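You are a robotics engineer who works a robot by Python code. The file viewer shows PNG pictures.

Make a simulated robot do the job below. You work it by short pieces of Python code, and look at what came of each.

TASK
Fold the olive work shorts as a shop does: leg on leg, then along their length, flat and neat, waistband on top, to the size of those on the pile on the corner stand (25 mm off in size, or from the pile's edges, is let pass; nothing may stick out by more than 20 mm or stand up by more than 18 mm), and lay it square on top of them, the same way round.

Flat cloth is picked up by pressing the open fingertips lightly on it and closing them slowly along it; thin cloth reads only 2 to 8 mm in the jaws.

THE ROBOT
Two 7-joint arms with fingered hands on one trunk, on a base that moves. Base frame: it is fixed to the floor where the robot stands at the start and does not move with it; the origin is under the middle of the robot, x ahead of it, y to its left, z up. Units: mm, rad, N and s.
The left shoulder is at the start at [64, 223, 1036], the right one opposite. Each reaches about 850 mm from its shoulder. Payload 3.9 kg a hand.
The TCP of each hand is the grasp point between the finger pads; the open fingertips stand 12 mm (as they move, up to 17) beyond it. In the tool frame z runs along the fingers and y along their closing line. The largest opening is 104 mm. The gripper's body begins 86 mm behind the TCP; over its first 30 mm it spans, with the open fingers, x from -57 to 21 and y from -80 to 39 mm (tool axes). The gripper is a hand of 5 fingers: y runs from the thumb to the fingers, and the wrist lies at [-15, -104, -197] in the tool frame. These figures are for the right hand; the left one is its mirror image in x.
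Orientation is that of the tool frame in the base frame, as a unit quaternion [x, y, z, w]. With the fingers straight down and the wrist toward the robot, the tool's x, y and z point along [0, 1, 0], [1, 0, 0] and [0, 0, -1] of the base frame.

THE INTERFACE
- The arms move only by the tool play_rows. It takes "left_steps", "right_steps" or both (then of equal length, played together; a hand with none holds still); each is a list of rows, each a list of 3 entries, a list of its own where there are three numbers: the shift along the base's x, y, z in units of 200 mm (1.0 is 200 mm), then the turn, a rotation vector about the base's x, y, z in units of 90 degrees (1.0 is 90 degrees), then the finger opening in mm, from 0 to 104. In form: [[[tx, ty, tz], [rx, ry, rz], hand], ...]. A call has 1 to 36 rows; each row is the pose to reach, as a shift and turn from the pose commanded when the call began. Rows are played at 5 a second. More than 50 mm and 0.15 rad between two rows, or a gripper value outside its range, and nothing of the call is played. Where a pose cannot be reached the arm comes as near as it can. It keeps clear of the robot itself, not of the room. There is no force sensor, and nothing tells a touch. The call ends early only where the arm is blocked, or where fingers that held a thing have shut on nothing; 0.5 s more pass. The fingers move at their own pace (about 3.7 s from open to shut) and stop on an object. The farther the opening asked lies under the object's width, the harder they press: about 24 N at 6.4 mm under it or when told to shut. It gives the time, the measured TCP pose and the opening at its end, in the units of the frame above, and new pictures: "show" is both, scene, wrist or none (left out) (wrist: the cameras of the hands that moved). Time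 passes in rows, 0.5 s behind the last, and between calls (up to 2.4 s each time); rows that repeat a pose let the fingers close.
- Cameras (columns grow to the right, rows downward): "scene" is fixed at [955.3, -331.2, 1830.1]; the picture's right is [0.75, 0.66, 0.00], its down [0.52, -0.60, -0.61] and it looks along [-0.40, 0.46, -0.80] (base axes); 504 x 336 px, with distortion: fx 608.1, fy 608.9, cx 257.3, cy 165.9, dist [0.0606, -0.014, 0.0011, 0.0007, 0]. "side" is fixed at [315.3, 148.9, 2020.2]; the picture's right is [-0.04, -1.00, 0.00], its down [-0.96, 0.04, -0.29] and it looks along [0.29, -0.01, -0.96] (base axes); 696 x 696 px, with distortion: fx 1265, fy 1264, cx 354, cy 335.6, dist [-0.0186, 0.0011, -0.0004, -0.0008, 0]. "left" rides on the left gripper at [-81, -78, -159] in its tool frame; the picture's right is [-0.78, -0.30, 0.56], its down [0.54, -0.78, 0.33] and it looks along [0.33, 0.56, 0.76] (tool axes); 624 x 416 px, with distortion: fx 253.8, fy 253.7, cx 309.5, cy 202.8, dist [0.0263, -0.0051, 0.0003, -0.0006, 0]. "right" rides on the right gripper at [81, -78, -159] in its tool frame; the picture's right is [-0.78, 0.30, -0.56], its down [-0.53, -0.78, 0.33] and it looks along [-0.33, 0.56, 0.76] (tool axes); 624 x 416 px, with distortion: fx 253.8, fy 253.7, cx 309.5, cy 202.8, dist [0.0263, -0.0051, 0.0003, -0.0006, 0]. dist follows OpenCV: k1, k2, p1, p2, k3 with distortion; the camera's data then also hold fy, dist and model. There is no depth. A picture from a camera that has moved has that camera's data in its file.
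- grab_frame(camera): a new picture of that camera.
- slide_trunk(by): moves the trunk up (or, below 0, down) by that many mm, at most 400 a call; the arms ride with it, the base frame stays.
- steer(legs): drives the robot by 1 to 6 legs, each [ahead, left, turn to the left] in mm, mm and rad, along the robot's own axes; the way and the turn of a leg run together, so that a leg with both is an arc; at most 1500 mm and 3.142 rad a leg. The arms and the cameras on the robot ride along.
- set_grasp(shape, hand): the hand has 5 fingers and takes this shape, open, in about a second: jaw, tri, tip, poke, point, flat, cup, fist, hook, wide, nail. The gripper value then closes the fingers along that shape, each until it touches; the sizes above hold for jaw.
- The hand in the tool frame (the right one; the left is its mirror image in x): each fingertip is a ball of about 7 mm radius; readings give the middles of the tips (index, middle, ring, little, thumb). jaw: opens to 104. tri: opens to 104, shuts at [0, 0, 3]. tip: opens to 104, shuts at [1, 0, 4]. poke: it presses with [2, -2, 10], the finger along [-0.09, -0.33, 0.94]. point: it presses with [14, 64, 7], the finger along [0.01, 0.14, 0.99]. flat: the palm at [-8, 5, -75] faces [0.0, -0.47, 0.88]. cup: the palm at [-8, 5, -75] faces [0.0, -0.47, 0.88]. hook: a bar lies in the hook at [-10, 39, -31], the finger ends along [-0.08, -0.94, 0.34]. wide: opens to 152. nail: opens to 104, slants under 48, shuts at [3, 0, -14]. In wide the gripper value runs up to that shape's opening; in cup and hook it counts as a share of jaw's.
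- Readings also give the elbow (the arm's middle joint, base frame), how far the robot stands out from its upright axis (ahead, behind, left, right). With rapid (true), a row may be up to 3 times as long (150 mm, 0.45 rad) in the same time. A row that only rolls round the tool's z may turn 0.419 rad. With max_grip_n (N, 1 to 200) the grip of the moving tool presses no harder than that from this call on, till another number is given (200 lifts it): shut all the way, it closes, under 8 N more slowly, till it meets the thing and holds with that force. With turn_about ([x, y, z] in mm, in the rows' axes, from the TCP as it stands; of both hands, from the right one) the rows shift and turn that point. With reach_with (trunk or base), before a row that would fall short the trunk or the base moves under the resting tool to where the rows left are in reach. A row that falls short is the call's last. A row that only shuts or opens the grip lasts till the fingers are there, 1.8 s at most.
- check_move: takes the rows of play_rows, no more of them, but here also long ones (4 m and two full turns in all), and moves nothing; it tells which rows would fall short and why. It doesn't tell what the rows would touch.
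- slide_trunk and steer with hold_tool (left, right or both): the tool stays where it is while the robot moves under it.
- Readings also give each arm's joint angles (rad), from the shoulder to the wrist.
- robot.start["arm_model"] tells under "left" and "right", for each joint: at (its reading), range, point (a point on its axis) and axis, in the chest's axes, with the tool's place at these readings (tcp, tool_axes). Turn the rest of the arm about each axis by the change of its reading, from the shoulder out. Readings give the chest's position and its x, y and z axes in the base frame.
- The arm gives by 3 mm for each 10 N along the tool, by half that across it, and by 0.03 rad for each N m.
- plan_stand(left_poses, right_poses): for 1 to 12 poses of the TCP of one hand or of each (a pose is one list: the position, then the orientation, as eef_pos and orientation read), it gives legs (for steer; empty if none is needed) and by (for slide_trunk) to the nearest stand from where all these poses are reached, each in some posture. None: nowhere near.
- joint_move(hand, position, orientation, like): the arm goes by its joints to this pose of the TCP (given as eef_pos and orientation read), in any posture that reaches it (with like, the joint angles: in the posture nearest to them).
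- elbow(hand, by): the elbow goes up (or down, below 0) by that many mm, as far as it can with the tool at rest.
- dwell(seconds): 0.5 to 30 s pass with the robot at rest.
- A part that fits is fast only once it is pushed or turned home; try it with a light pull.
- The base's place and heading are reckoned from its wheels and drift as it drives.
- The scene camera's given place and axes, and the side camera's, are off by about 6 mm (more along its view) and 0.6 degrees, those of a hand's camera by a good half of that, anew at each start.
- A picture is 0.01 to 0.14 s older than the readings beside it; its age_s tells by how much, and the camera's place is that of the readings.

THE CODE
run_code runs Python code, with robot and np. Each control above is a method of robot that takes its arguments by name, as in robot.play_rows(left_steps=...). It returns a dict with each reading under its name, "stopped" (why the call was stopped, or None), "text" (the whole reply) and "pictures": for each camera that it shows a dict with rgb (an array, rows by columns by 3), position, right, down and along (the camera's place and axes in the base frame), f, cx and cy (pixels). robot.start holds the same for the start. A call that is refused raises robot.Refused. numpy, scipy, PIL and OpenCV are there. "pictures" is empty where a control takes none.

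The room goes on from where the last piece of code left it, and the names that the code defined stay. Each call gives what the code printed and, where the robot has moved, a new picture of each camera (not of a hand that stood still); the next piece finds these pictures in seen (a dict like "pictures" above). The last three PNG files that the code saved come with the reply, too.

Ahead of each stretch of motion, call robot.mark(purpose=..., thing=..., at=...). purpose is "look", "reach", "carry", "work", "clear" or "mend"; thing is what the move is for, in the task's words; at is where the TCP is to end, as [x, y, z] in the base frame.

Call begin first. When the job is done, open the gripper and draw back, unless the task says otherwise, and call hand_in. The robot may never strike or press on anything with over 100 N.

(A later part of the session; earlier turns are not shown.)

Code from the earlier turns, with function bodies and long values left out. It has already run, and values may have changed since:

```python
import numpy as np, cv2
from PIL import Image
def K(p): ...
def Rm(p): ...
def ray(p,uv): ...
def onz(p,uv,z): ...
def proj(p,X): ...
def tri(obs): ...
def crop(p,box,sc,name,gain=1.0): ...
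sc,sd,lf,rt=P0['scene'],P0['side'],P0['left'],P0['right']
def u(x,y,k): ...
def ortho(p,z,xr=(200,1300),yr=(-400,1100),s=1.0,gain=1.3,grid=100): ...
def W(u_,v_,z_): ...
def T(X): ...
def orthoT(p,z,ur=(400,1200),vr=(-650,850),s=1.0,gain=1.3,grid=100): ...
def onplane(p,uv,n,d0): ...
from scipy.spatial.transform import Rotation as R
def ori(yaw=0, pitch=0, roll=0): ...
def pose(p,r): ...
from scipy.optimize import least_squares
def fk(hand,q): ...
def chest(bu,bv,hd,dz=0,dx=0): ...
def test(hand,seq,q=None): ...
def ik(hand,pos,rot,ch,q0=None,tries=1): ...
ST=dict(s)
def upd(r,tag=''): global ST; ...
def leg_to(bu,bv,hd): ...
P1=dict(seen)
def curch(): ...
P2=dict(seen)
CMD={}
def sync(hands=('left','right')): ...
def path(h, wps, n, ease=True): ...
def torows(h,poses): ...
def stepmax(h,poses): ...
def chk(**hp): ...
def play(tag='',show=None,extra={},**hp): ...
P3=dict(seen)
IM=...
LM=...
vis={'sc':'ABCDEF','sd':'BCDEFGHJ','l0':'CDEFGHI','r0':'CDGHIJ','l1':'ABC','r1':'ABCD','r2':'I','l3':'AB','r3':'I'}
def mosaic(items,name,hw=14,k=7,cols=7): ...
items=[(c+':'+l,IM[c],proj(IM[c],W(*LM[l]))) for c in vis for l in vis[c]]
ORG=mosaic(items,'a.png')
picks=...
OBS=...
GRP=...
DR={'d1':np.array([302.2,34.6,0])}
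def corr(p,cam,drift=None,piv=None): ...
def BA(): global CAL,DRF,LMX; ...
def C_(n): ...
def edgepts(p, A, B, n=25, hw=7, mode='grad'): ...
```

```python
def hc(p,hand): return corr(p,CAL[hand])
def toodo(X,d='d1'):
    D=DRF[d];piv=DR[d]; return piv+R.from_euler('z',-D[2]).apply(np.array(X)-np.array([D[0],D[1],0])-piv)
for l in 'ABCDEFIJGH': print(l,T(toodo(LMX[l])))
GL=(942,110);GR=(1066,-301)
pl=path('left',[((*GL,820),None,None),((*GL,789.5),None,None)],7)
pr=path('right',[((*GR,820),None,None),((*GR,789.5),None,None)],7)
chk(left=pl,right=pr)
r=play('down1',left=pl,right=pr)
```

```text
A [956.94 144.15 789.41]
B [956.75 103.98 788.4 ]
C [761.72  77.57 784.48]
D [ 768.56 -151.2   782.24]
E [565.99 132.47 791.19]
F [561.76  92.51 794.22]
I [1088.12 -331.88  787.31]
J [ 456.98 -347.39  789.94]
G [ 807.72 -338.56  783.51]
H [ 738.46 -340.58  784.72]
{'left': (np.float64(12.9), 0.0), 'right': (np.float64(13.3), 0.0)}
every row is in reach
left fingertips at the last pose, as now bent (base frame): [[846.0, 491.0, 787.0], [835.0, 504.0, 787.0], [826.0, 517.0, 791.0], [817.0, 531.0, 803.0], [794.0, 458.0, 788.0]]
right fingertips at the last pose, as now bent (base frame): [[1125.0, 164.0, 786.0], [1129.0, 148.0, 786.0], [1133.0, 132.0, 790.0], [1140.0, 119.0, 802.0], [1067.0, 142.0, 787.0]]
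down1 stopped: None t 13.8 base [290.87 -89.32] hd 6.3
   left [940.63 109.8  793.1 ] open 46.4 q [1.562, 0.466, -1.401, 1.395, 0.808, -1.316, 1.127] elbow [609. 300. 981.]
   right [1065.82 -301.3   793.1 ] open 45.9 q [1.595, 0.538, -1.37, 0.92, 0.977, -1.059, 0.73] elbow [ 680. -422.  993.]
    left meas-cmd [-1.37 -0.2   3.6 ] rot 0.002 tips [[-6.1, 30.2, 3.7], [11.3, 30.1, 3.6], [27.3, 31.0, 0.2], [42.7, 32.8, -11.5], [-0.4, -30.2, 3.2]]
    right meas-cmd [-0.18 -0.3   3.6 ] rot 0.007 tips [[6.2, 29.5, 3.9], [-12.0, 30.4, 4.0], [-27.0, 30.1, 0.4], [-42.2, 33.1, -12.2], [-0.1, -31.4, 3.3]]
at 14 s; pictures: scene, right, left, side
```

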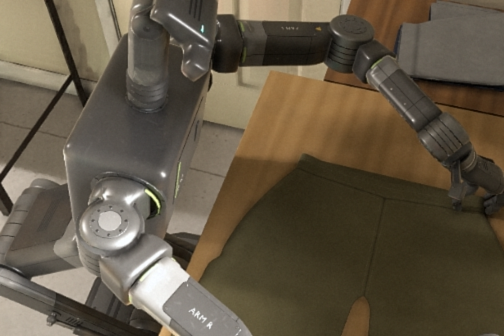

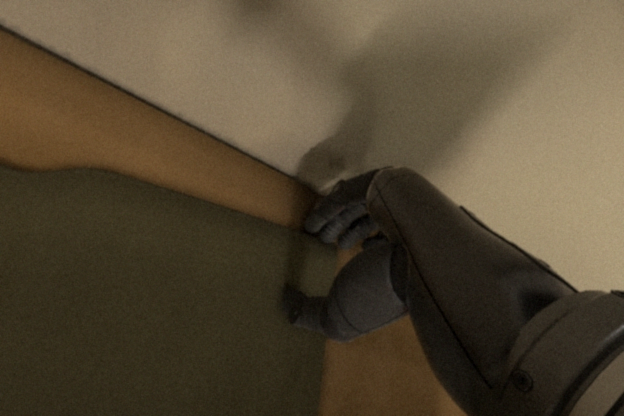

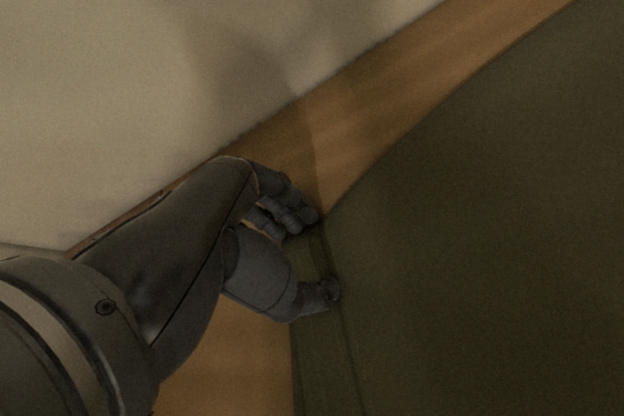

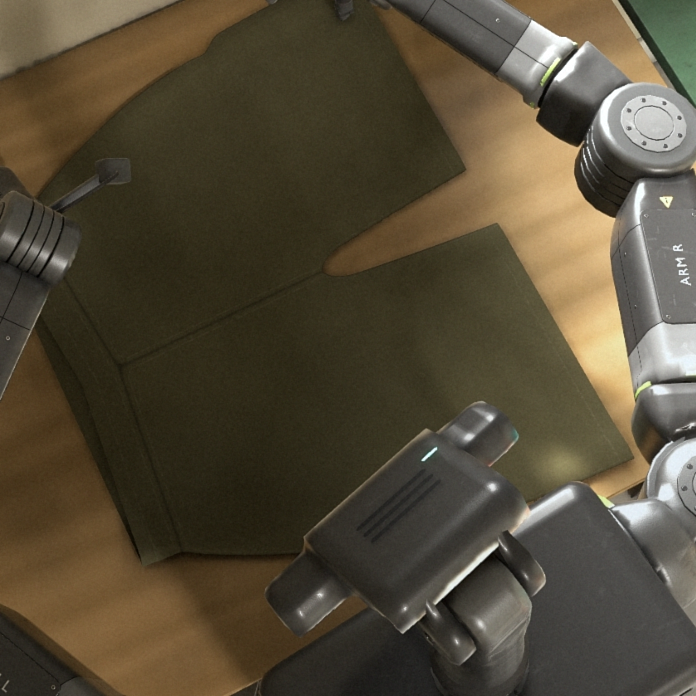

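```python
P4=dict(seen)
robot.mark(purpose='work',thing='pinch the far leg of the olive work shorts at waist and hem',at=W(1052,-299,791).round().tolist())
def close_path(h,shift,z,n=13,hold=3):
    c=CMD[h]; y=c['r'].apply([0,1,0]); y[2]=0; y/=np.linalg.norm(y); out=[]
    for i in range(1,n+1):
        t=i/n; p=c['p']+y*shift*t; p[2]=c['p'][2]+(z-c['p'][2])*min(1,3*t)
        out.append((p,c['r'],c['g']*(1-t)))
    return out+[out[-1]]*hold
r=play('close1',left=close_path('left',-14,791),right=close_path('right',-14,791))
P5=r['pictures']
```

```text
close1 stopped: None t 17.5 base [290.87 -89.32] hd 6.3
   left [927.65 106.31 793.6 ] open 6.8 q [1.574, 0.492, -1.426, 1.468, 0.81, -1.337, 1.176] elbow [606. 308. 984.]
   right [1052.37 -299.35  792.6 ] open 8.4 q [1.587, 0.586, -1.372, 1.033, 0.949, -1.091, 0.794] elbow [ 673. -437.  991.]
    left meas-cmd [-0.83 -0.07  2.6 ] rot 0.002 tips [[-5.6, 13.4, 4.1], [12.6, 10.6, 2.8], [27.4, 7.0, 1.2], [41.4, 8.8, -11.9], [-2.5, -0.5, -1.9]]
    right meas-cmd [ 0.24 -0.3   1.6 ] rot 0.008 tips [[7.8, 12.8, 4.0], [-10.8, 10.7, 2.7], [-26.9, 6.6, -0.1], [-42.2, 9.4, -11.7], [1.8, -2.0, -0.2]]
at 18 s; pictures: scene, right, left, side
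```

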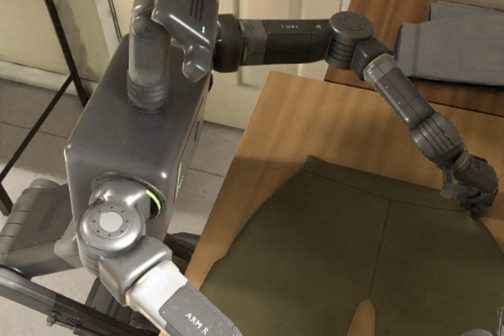

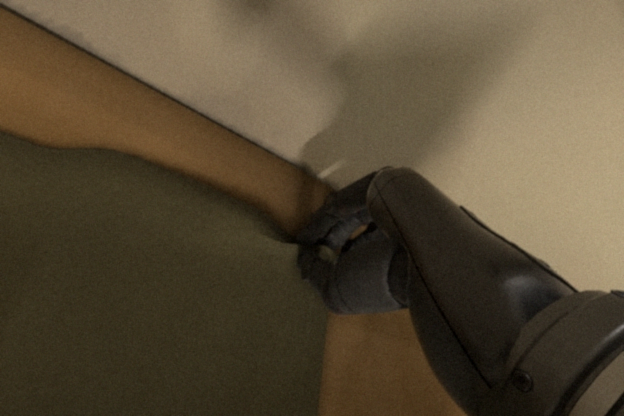

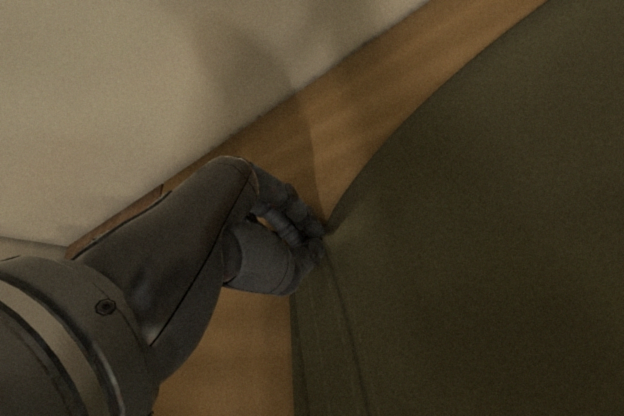

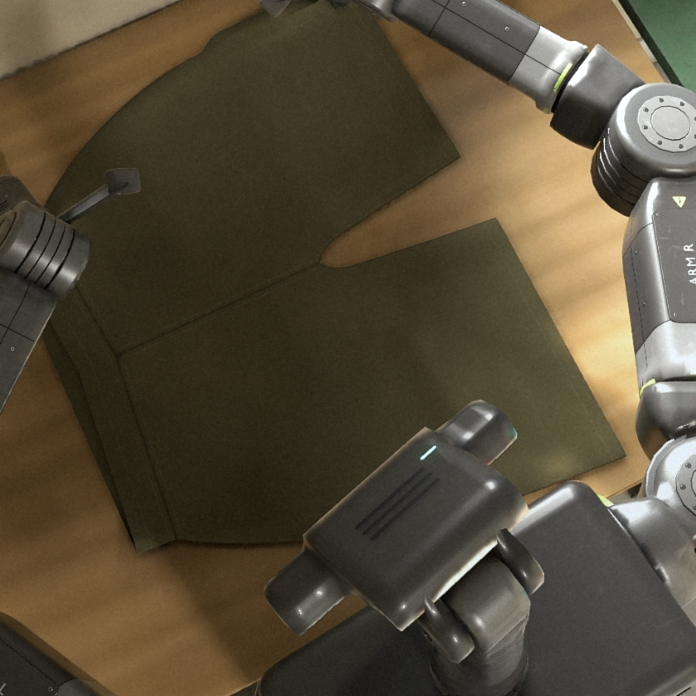

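```python
P5=dict(seen)
def fx(p,name): return corr(p,CAL[name])
def sdo(p,uv,z,d='d1'):
    X=np.atleast_2d(onz(fx(p,'side'),uv,z)); return np.squeeze(T(np.array([toodo(x,d) for x in X])))
print(sdo(P5['side'],[(118,356),(319,262),(137,553),(625,457),(496,218),(459,157)],786))
UF={'left':772.,'right':781.}; LL={'left':155.,'right':271.}; VV={'left':106.4,'right':-299.}; Y0={'left':15,'right':-8}; Y1={'left':-12,'right':12}
def arcpose(h,a,k=.96,z0=793,dv=0):
    t=a/180
    return (W(UF[h]+LL[h]*np.cos(np.radians(a)),VV[h]+dv,z0+k*LL[h]*np.sin(np.radians(a))),ori(Y0[h]+(Y1[h]-Y0[h])*t,min(35,a*.36)),0.)
n=18
x=np.arange(1,n+1)/n; x=.4*x+.6*(1-np.cos(np.pi*x))/2
pl=[arcpose('left',85*t) for t in x]; pr=[arcpose('right',85*t) for t in x]
chk(left=pl,right=pr)
robot.mark(purpose='work',thing='fold the far leg of the olive work shorts onto the near leg',at=W(510,-299,800).round().tolist())
r=play('lift1',left=pl,right=pr)
```

```text
[[ 772.33   74.48  786.  ]
 [ 777.64 -152.55  786.  ]
 [ 580.07  132.92  786.  ]
 [ 461.33 -340.81  786.  ]
 [ 743.15 -341.25  786.  ]
 [ 822.3  -337.5   786.  ]]
{'left': (np.float64(16.7), 0.043), 'right': (np.float64(29.3), 0.042)}
every row is in reach
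left fingertips at the last pose, as now bent (base frame): [[691.0, 411.0, 946.0], [680.0, 426.0, 945.0], [671.0, 438.0, 945.0], [660.0, 450.0, 957.0], [677.0, 409.0, 943.0]]
right fingertips at the last pose, as now bent (base frame): [[866.0, 60.0, 1056.0], [871.0, 42.0, 1056.0], [874.0, 26.0, 1056.0], [876.0, 9.0, 1067.0], [854.0, 49.0, 1052.0]]
lift1 stopped: None t 21.7 base [290.87 -89.32] hd 6.3
   left [784.67 106.02 942.2 ] open 3.3 q [1.662, 0.895, -1.365, 2.403, 0.461, -1.499, 1.401] elbow [ 521.  405. 1019.]
   right [ 804.71 -298.97 1052.9 ] open 5.3 q [1.904, 1.223, -1.148, 2.379, 0.909, -1.487, 1.168] elbow [ 534. -590. 1063.]
    left meas-cmd [-0.83 -0.38  0.97] rot 0.003 tips [[-4.4, 13.6, 5.1], [10.5, 9.4, 3.1], [27.0, 5.6, -0.3], [42.9, 6.4, -11.6], [-0.7, 1.0, -0.2]]
    right meas-cmd [0.09 0.03 0.73] rot 0.004 tips [[7.8, 12.8, 4.0], [-11.8, 9.6, 3.8], [-27.1, 4.7, -0.1], [-42.5, 6.7, -11.1], [1.8, -1.5, -0.2]]
at 22 s; pictures: scene, right, left, side
```

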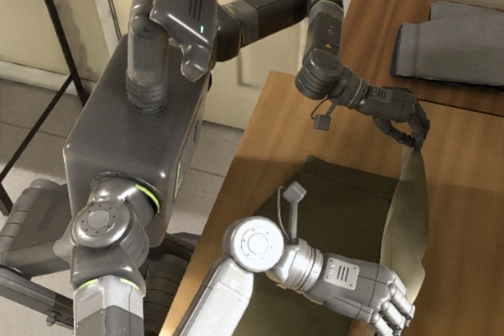

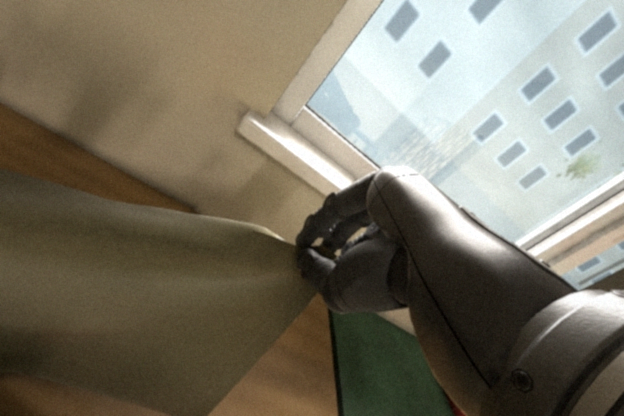

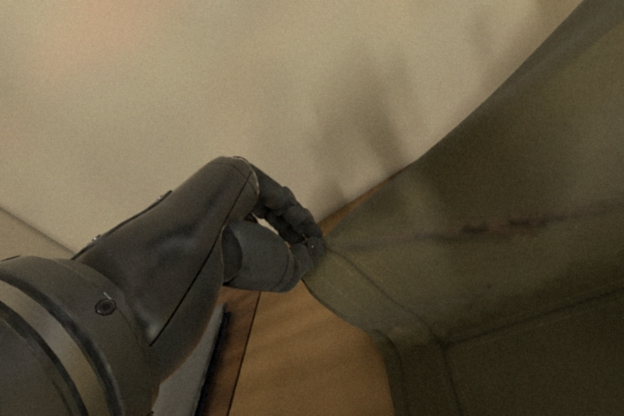

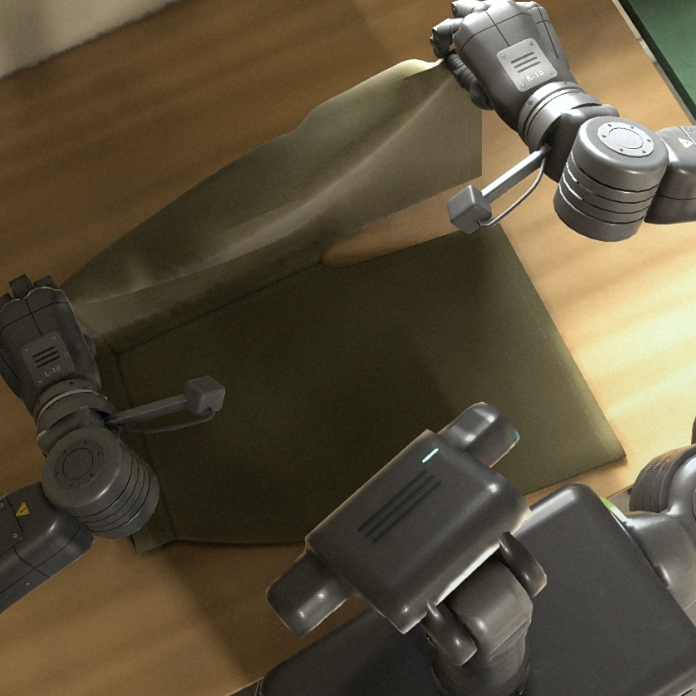

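```python
P6=dict(seen)
lg=leg_to(15,-100,1);print(lg)
r=upd(robot.steer(legs=[lg],hold_tool='both'),'back1')
for h in CMD: print(h,T(np.array(r[h+'_eef_pos'])-CMD[h]['p']),(R.from_quat(r[h+'_orientation'])*CMD[h]['r'].inv()).magnitude())
print(r['stands out'],r['trunk travel left (down, up)'])
```

```text
[-276.08711796081485, 6.925914965433584, -0.09264900400939491]
back1 stopped: None t 28.9 base [ 15.77 -99.54] hd 1.1
   left [786.27 108.93 942.  ] open 3.3 q [1.7, 0.602, -1.395, 1.354, 0.541, -0.908, 1.052] elbow [ 353.  300. 1023.]
   right [ 807.01 -296.7  1052.9 ] open 5.3 q [1.847, 0.552, -1.264, 1.176, 0.785, -0.953, 0.723] elbow [ 373. -471. 1068.]
left [0.76 2.53 0.77] 0.005712227215166888
right [2.39 2.3  0.73] 0.006074377404623654
[820.0, 430.0, 470.0, 450.0] [-162.0, 229.0]
at 30 s; pictures: scene, right, left, side
```

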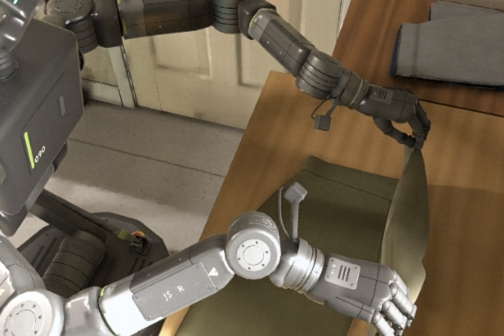

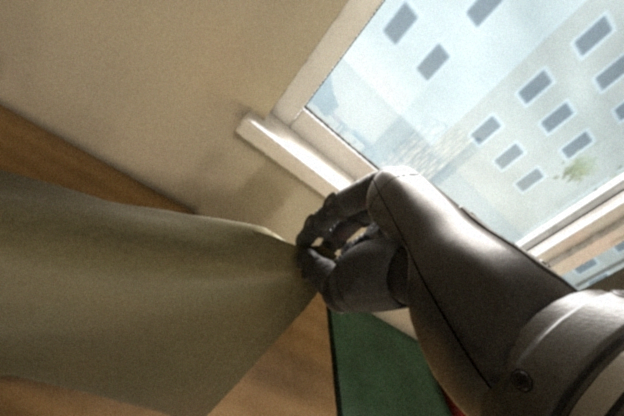

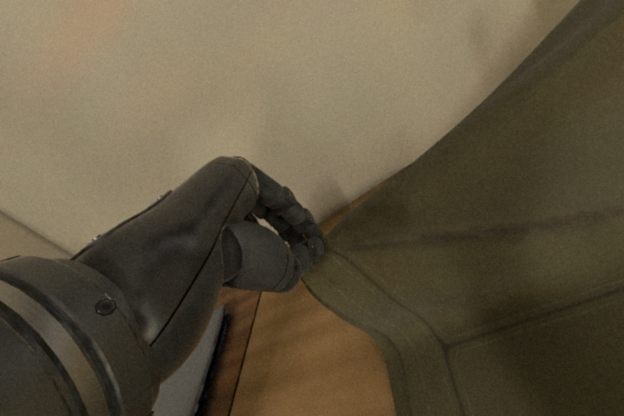

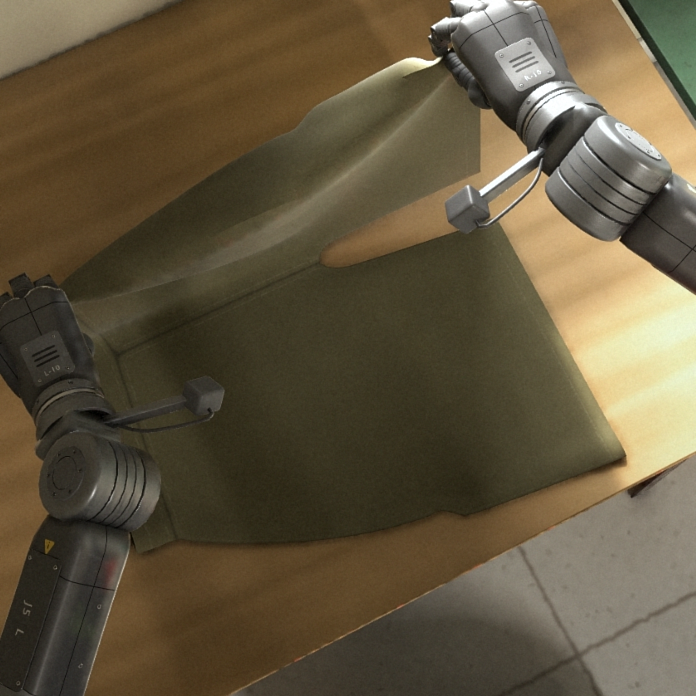

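```python
P7=dict(seen)
sync()
UF={'left':773.,'right':782.5}
VE={'left':99.,'right':-308.}
n=16
x=np.arange(1,n+1)/n; x=.4*x+.6*(1-np.cos(np.pi*x))/2
def seg(h,a0,a1):
    v0=T(CMD[h]['p'])[1]; out=[]
    for t in x:
        a=a0+(a1-a0)*t
        p,r_,g=arcpose(h,a,k=.96,z0=793+8*t); q=T(p); q[1]=v0+(VE[h]-v0)*t; out.append((W(*q),r_,0.))
    return out
pl=seg('left',85,160);pr=seg('right',85,166)
print(T(pl[-1][0]),T(pr[-1][0]))
c=chk(left=pl,right=pr)
if 'every row is in reach' in c['text']: r=play('over1',left=pl,right=pr)
```

```text
[627.35  99.   851.89] [ 519.55 -308.    863.94]
{'left': (np.float64(16.5), 0.027), 'right': (np.float64(31.3), 0.028)}
every row is in reach
left fingertips at the last pose, as now bent (base frame): [[549.0, 341.0, 855.0], [541.0, 354.0, 855.0], [532.0, 368.0, 855.0], [522.0, 382.0, 865.0], [536.0, 340.0, 853.0]]
right fingertips at the last pose, as now bent (base frame): [[605.0, -61.0, 868.0], [615.0, -79.0, 866.0], [618.0, -95.0, 867.0], [622.0, -111.0, 878.0], [597.0, -74.0, 863.0]]
over1 stopped: None t 34.6 base [ 15.86 -99.58] hd 1.1
   left [626.71  98.65 852.2 ] open 3.3 q [1.395, 0.986, -1.4, 2.037, 0.141, -0.894, 1.351] elbow [256. 391. 969.]
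   right [ 519.4  -309.09  863.7 ] open 5.0 q [1.293, 1.295, -1.368, 2.44, 0.066, -0.986, 1.435] elbow [ 187. -628.  991.]
    left meas-cmd [-0.64 -0.35  0.31] rot 0.004 tips [[-3.1, 14.3, 5.0], [11.0, 8.0, 2.7], [27.0, 5.6, -0.3], [42.9, 6.4, -11.6], [-0.4, 2.2, -0.7]]
    right meas-cmd [-0.15 -1.09 -0.24] rot 0.004 tips [[7.8, 12.9, 5.3], [-11.8, 9.6, 3.8], [-27.1, 4.7, -0.1], [-42.5, 6.7, -11.1], [3.3, -1.0, -0.2]]
at 35 s; pictures: scene, right, left, side
```

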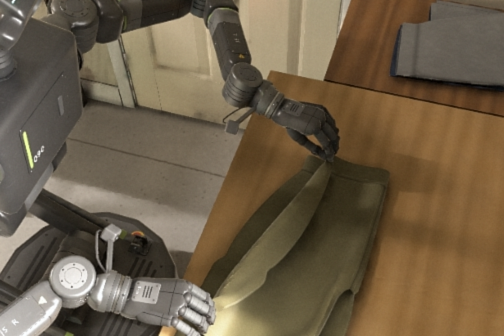

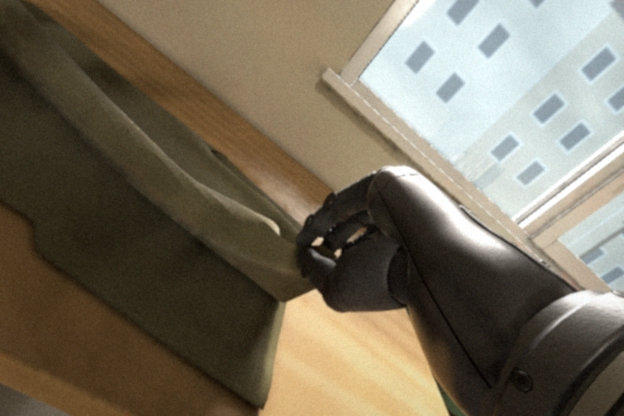

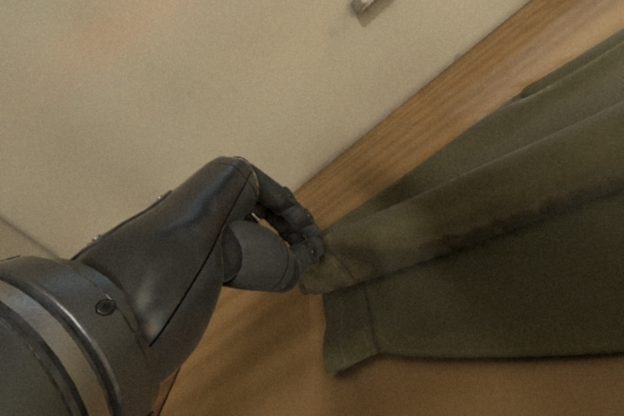

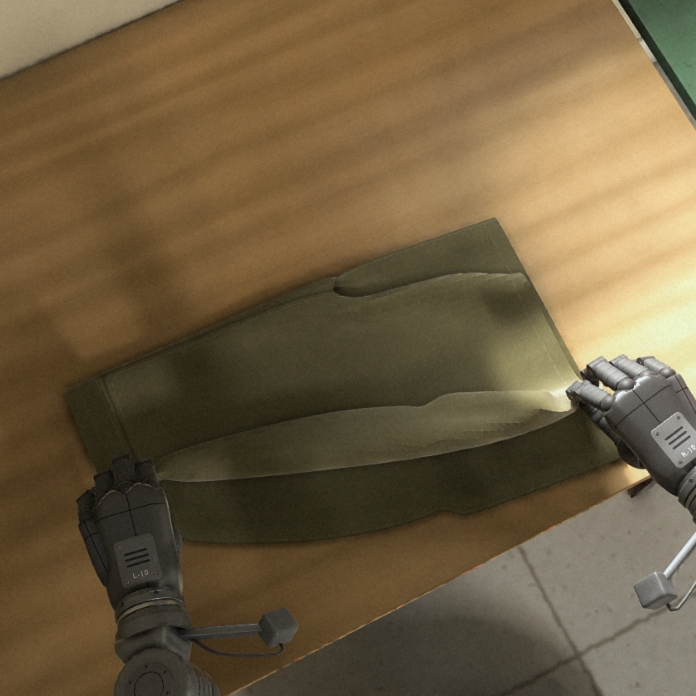

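```python
P8=dict(seen)
Image.fromarray(orthoT(fx(P8['side'],'side'),790,(400,850),(-450,200),2.2,2.0,50)).save('a.png')
crop(P8['scene'],(190,130,420,336),6,'b.png',1.8)
crop(P8['right'],(0,0,400,416),3,'c.png',2.0)
```

```text
at 35 s; pictures: a.png, b.png, c.png
```

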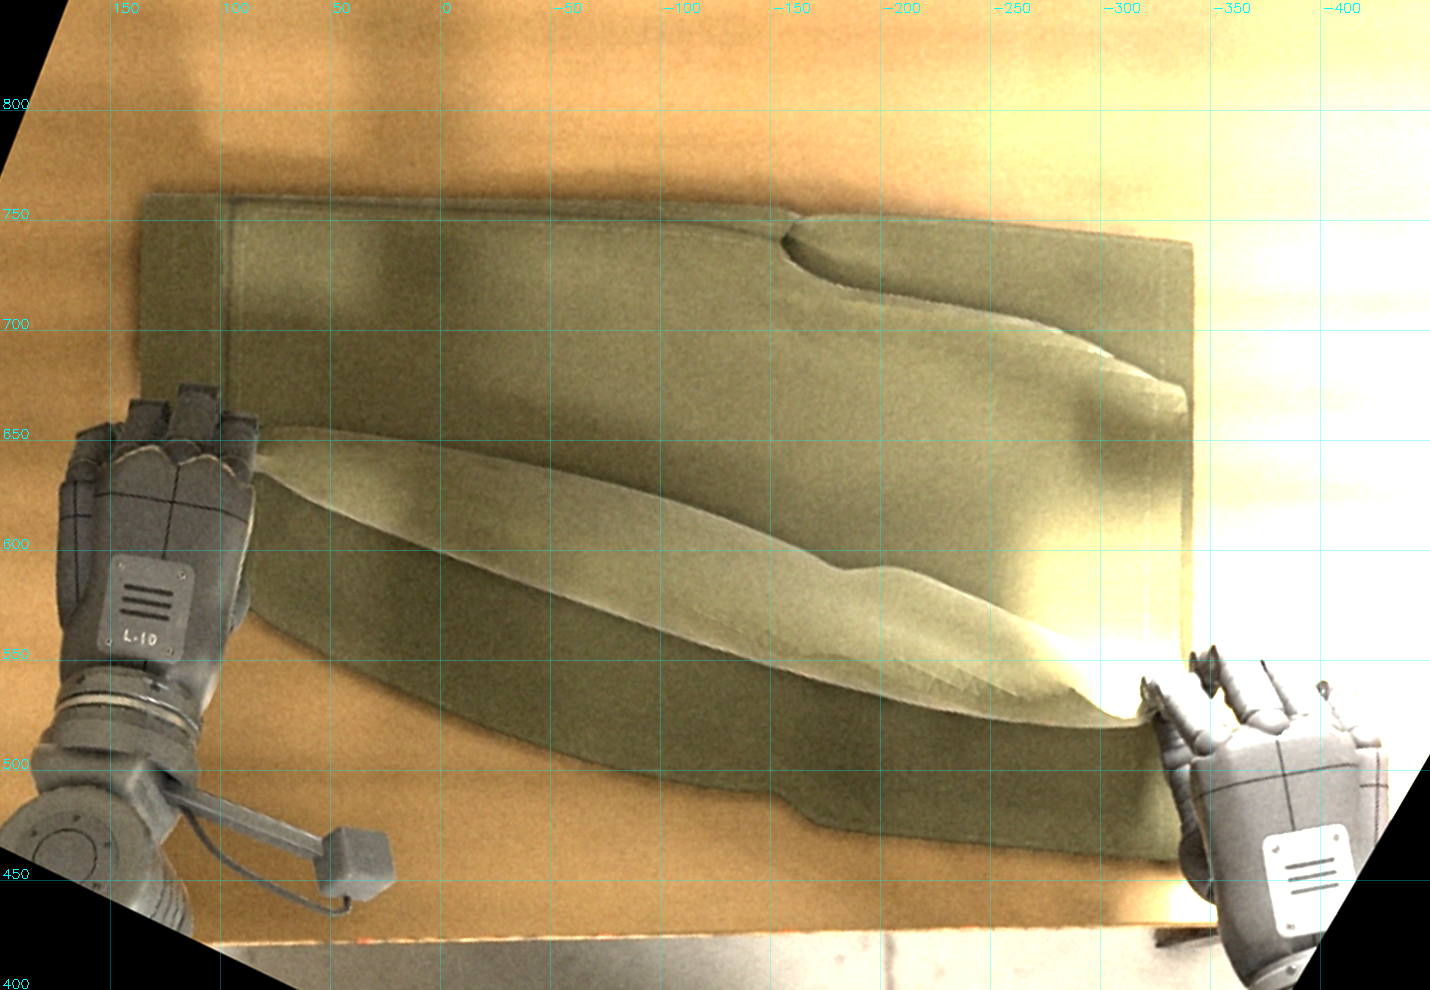

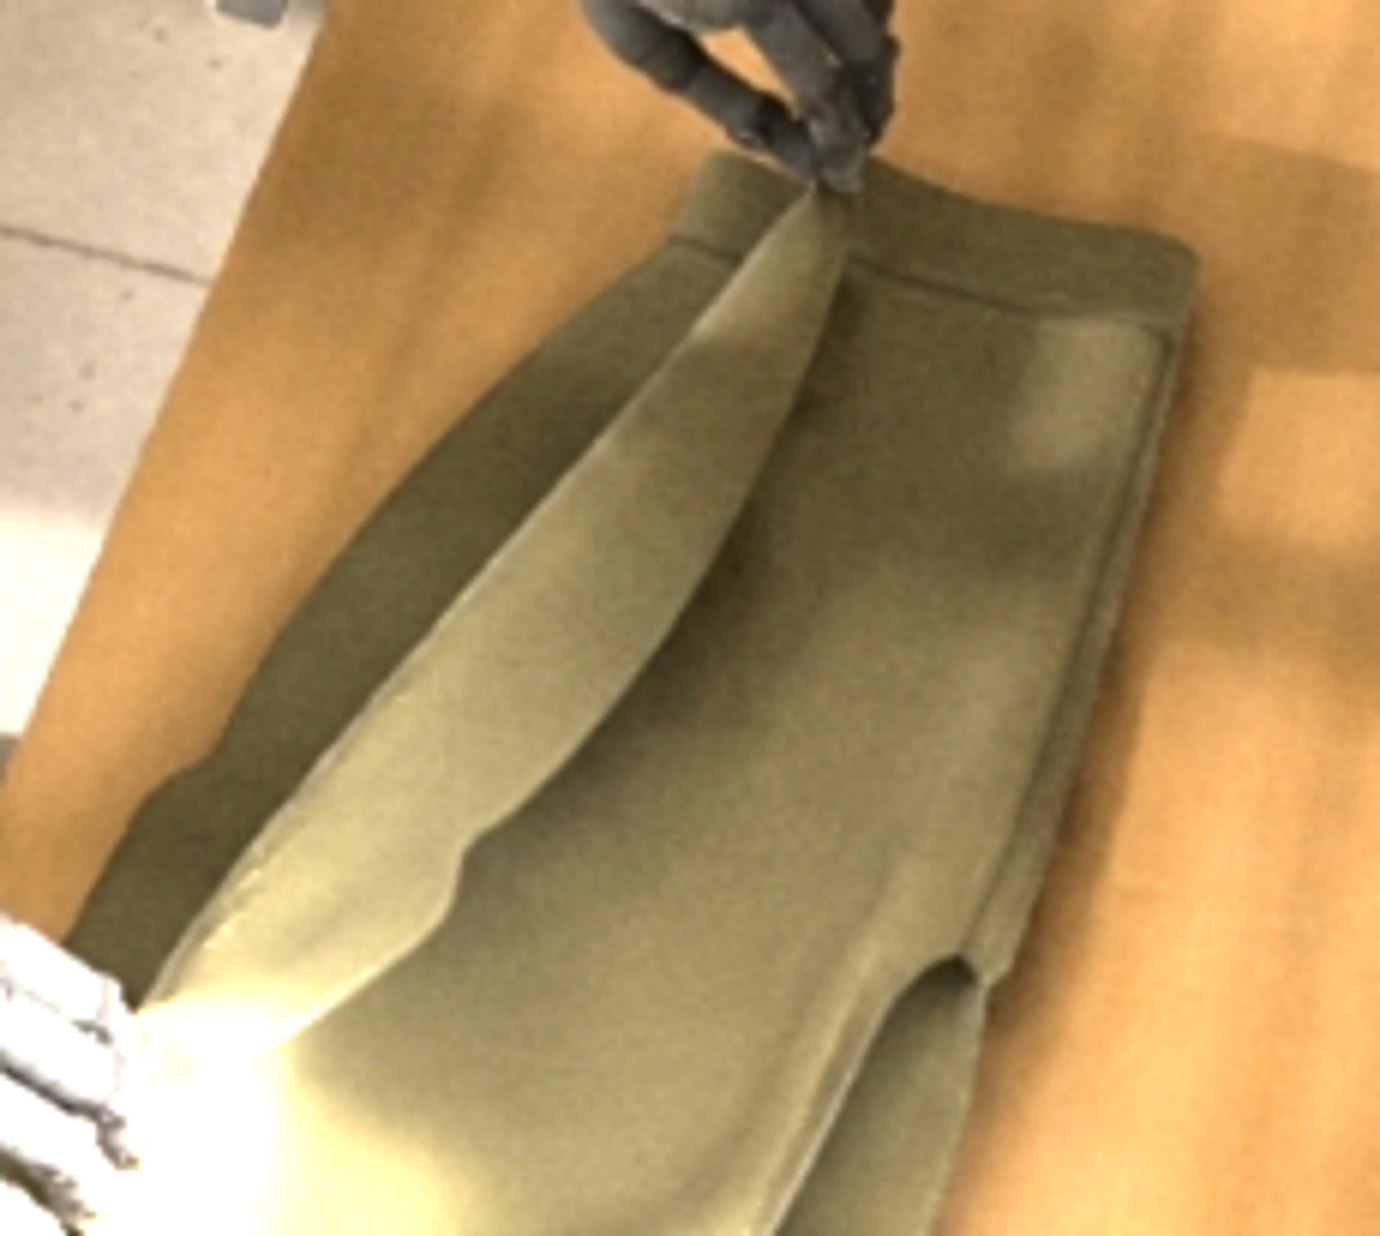

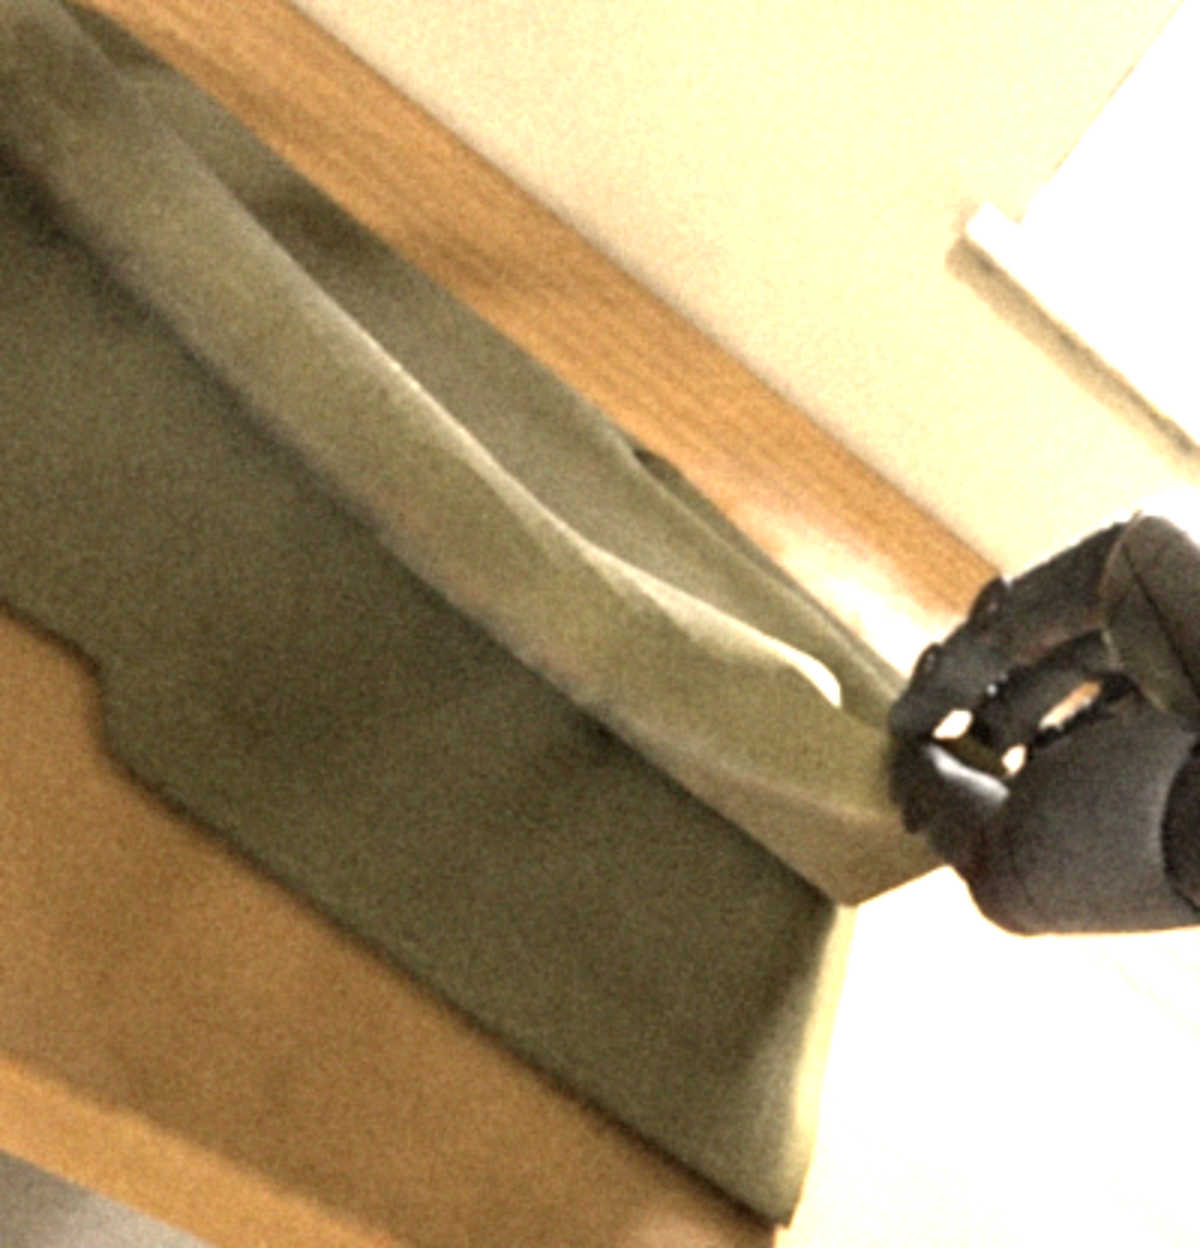

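```python
robot.mark(purpose='mend',thing='free the tucked inner hem of the top leg of the olive work shorts',at=W(790,-305,1058).round().tolist())
pl=path('left',[((778,102,946),ori(0,35),0)],14)
pr=path('right',[((790,-305,1058),ori(2,35),0)],14)
c=chk(left=pl,right=pr)
if 'every row is in reach' in c['text']: r=play('relift',left=pl,right=pr)
```

```text
{'left': (np.float64(16.2), 0.014), 'right': (np.float64(30.4), 0.013)}
every row is in reach
left fingertips at the last pose, as now bent (base frame): [[686.0, 407.0, 950.0], [675.0, 417.0, 948.0], [665.0, 430.0, 949.0], [653.0, 443.0, 959.0], [674.0, 404.0, 947.0]]
right fingertips at the last pose, as now bent (base frame): [[855.0, 49.0, 1061.0], [860.0, 30.0, 1060.0], [861.0, 13.0, 1061.0], [863.0, -3.0, 1072.0], [844.0, 38.0, 1057.0]]
relift stopped: None t 38.9 base [ 15.86 -99.58] hd 1.1
   left [777.89 102.22 946.  ] open 3.3 q [1.672, 0.644, -1.393, 1.44, 0.438, -0.871, 1.126] elbow [ 346.  312. 1017.]
   right [ 789.81 -306.1  1057.6 ] open 5.0 q [1.817, 0.648, -1.26, 1.337, 0.702, -0.93, 0.817] elbow [ 359. -498. 1059.]
    left meas-cmd [-0.11  0.22  0.  ] rot 0.003 tips [[-3.1, 14.3, 5.0], [11.0, 8.0, 2.7], [27.0, 5.6, -0.3], [42.9, 6.4, -11.6], [-0.4, 2.2, -0.7]]
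    right meas-cmd [-0.19 -1.1  -0.4 ] rot 0.005 tips [[7.8, 12.9, 5.3], [-11.8, 9.6, 3.8], [-27.1, 4.7, -0.1], [-42.5, 6.7, -11.1], [3.3, -1.0, -0.2]]
at 39 s; pictures: scene, right, left, side
```

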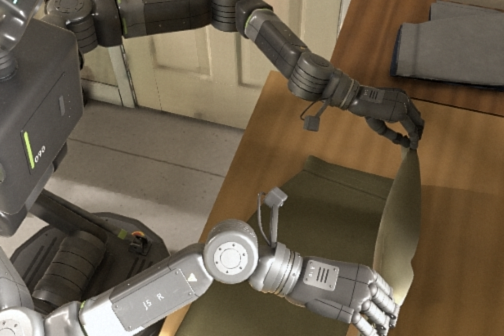

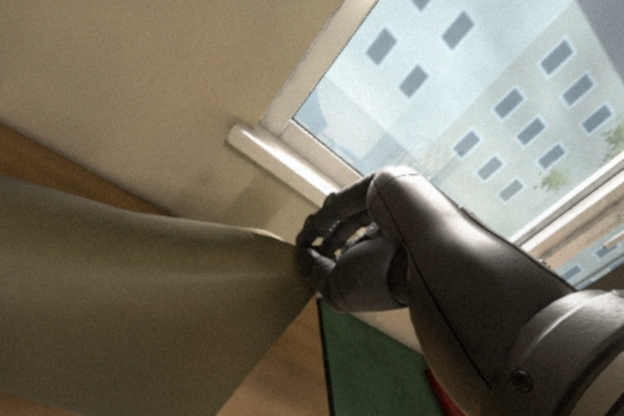

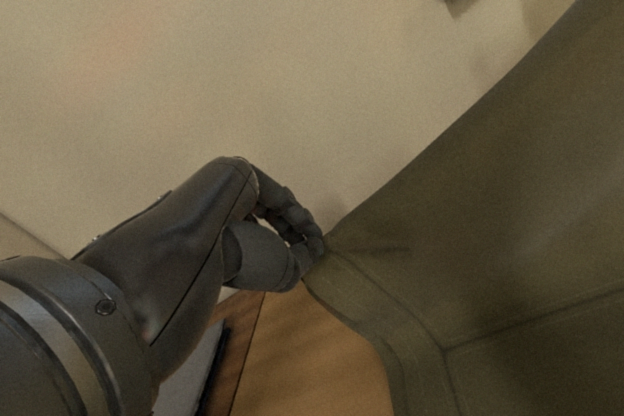

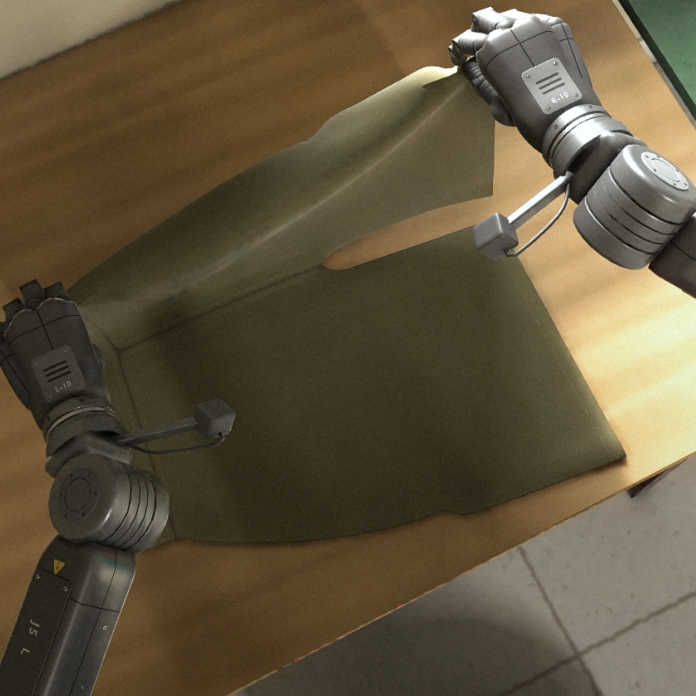

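```python
P9=dict(seen)
sdc=fx(P9['side'],'side')
pin=T(ST['right_eef_pos'])
for z in (790,800,810,820,830,840):
    g=T(onz(sdc,(492,195),z)); print(z,g,np.linalg.norm(g-pin),np.linalg.norm(g-np.array([772,-155,790])))
crop(P9['side'],(280,30,580,330),4,'a.png',1.8)
```

```text
790 [ 763.22 -350.92  790.  ] 272.62707039127787 196.11391334134285
800 [ 759.85 -347.98  800.  ] 262.69545211688677 193.61775851225806
810 [ 756.49 -345.04  810.  ] 252.84816573645935 191.71572475203536
820 [ 753.12 -342.1   820.  ] 243.09545978960642 190.42561572361245
830 [ 749.76 -339.16  830.  ] 233.449188315102 189.75991260239175
840 [ 746.4  -336.22  840.  ] 223.92310684757715 189.72518820296224
at 39 s; pictures: a.png
```

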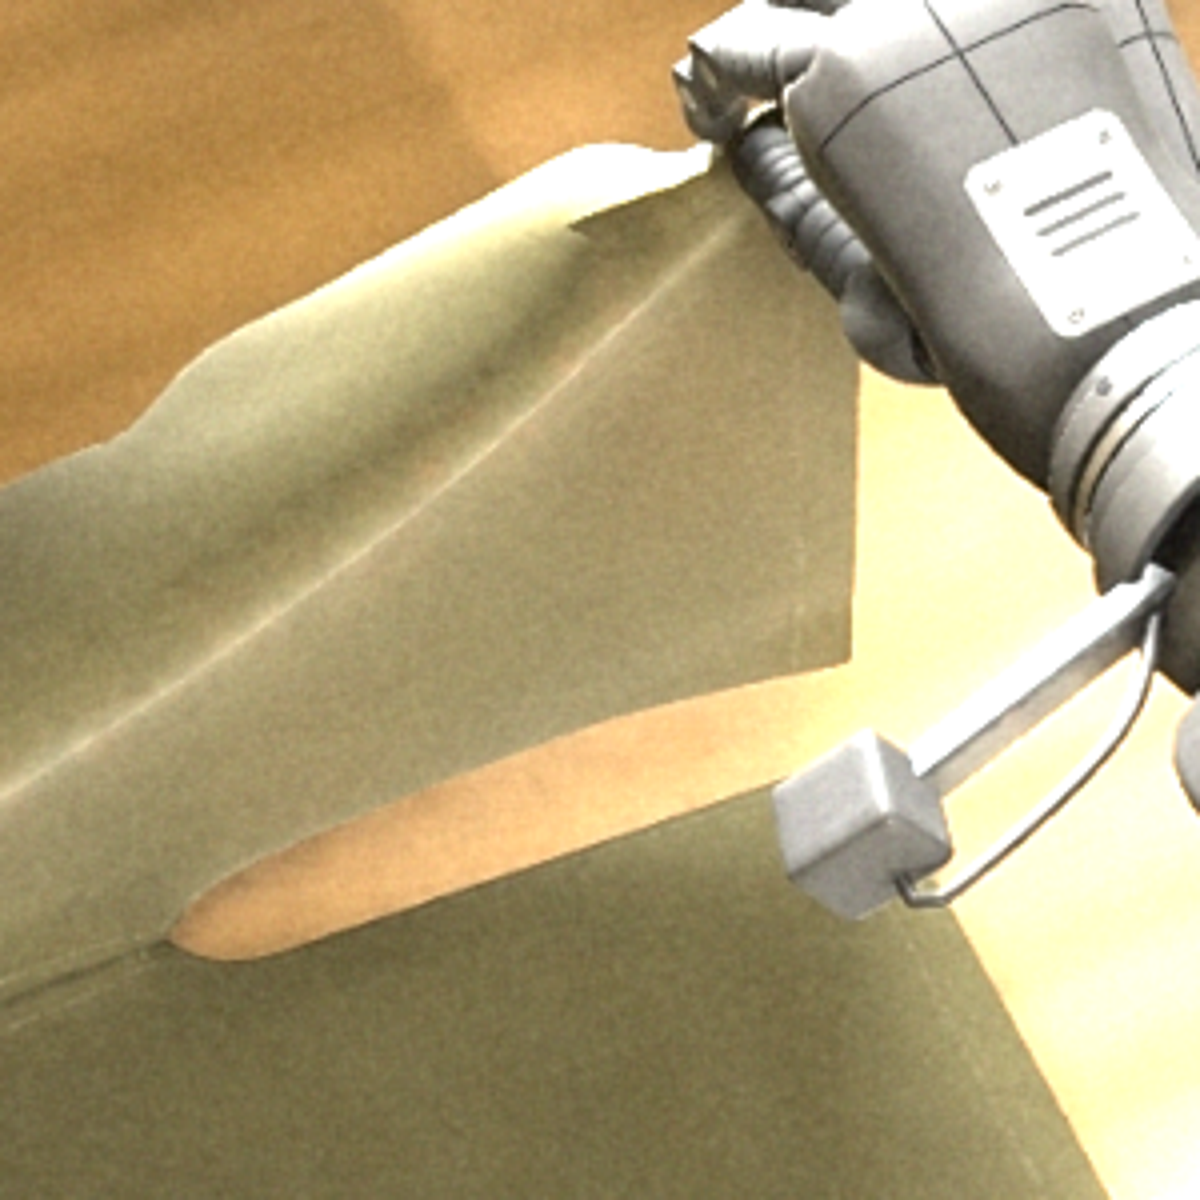

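```python
robot.mark(purpose='work',thing='lay the far leg of the olive work shorts on the near leg',at=W(515,-308,808).round().tolist())
pr=path('right',[((791,-305,1020),ori(2,35),0,1),((772,-305,1009),ori(3,35),0,1.7),((738,-306,1004),ori(4,35),0,2.7),((670,-307,952),ori(7,35),0,4.6)],14)
pl=path('left',[((778,102,934),ori(-1,35),0,1),((767,102,931),ori(-2,35),0,1.7),((748,101,925),ori(-3,35),0,2.7),((708,100,889),ori(-6,35),0,4.6)],14)
c=chk(left=pl,right=pr)
if 'every row is in reach' in c['text']: r=play('lay1a',left=pl,right=pr)
```

```text
{'left': (np.float64(10.0), 0.011), 'right': (np.float64(16.0), 0.011)}
every row is in reach
left fingertips at the last pose, as now bent (base frame): [[623.0, 376.0, 893.0], [613.0, 387.0, 891.0], [604.0, 401.0, 892.0], [594.0, 415.0, 902.0], [611.0, 374.0, 890.0]]
right fingertips at the last pose, as now bent (base frame): [[744.0, 0.0, 955.0], [752.0, -19.0, 954.0], [754.0, -35.0, 955.0], [757.0, -52.0, 966.0], [734.0, -12.0, 951.0]]
lay1a stopped: None t 44.5 base [ 15.86 -99.58] hd 1.1
   left [707.72  99.49 889.2 ] open 3.3 q [1.538, 0.826, -1.4, 1.747, 0.311, -0.848, 1.23] elbow [303. 357. 986.]
   right [ 668.49 -307.77  952.  ] open 5.0 q [1.578, 0.986, -1.276, 1.946, 0.48, -0.955, 1.115] elbow [ 283. -580. 1005.]
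    left meas-cmd [-0.28 -0.51  0.2 ] rot 0.004 tips [[-3.1, 14.3, 5.0], [11.0, 8.0, 2.7], [27.0, 5.6, -0.3], [42.9, 6.4, -11.6], [-0.4, 2.2, -0.7]]
    right meas-cmd [-1.51 -0.77  0.  ] rot 0.003 tips [[7.8, 12.9, 5.3], [-11.8, 9.6, 3.8], [-27.1, 4.7, -0.1], [-42.5, 6.7, -11.1], [3.3, -1.0, -0.2]]
at 45 s; pictures: scene, right, left, side
```

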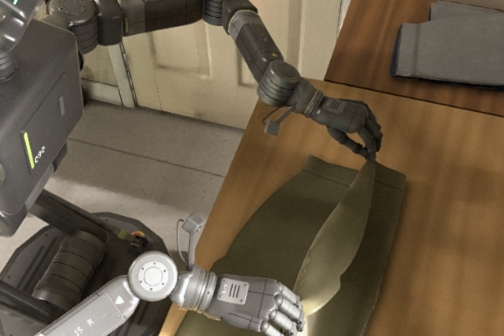

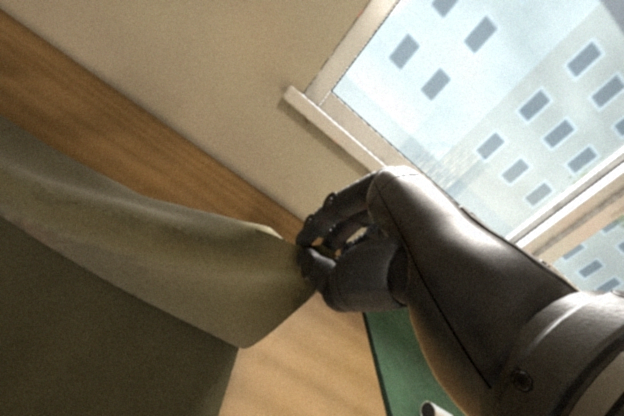

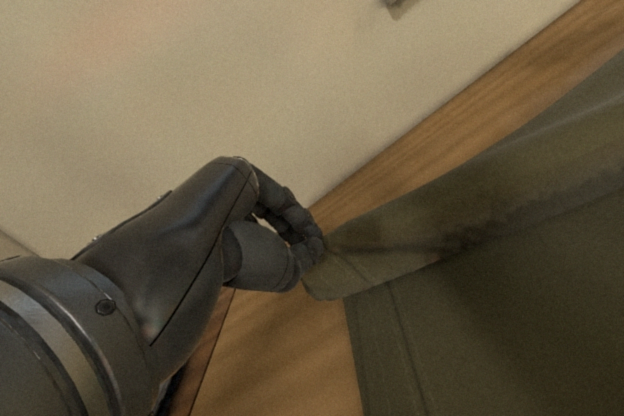

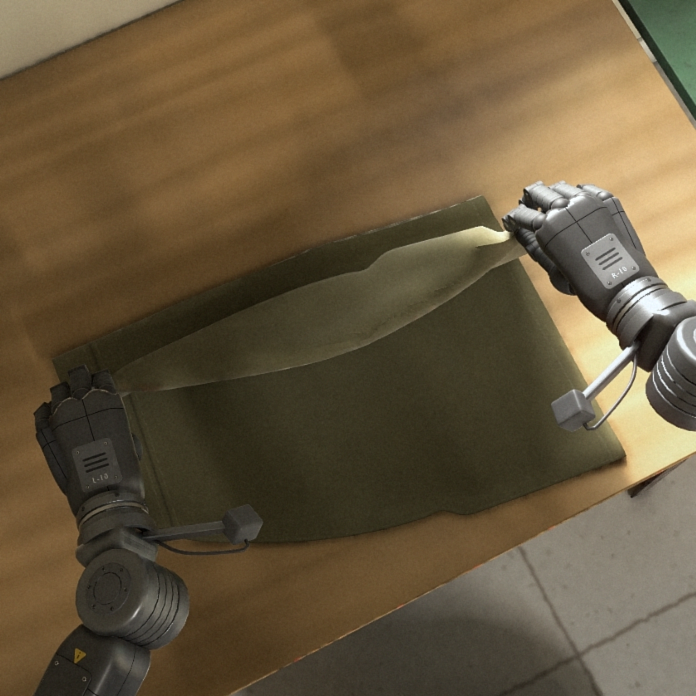

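```python
P10=dict(seen)
Image.fromarray(orthoT(fx(P10['side'],'side'),790,(400,850),(-450,200),2.2,2.2,50)).save('a.png')
crop(P10['scene'],(190,130,420,336),6,'b.png',1.8)
```

```text
at 45 s; pictures: a.png, b.png
```

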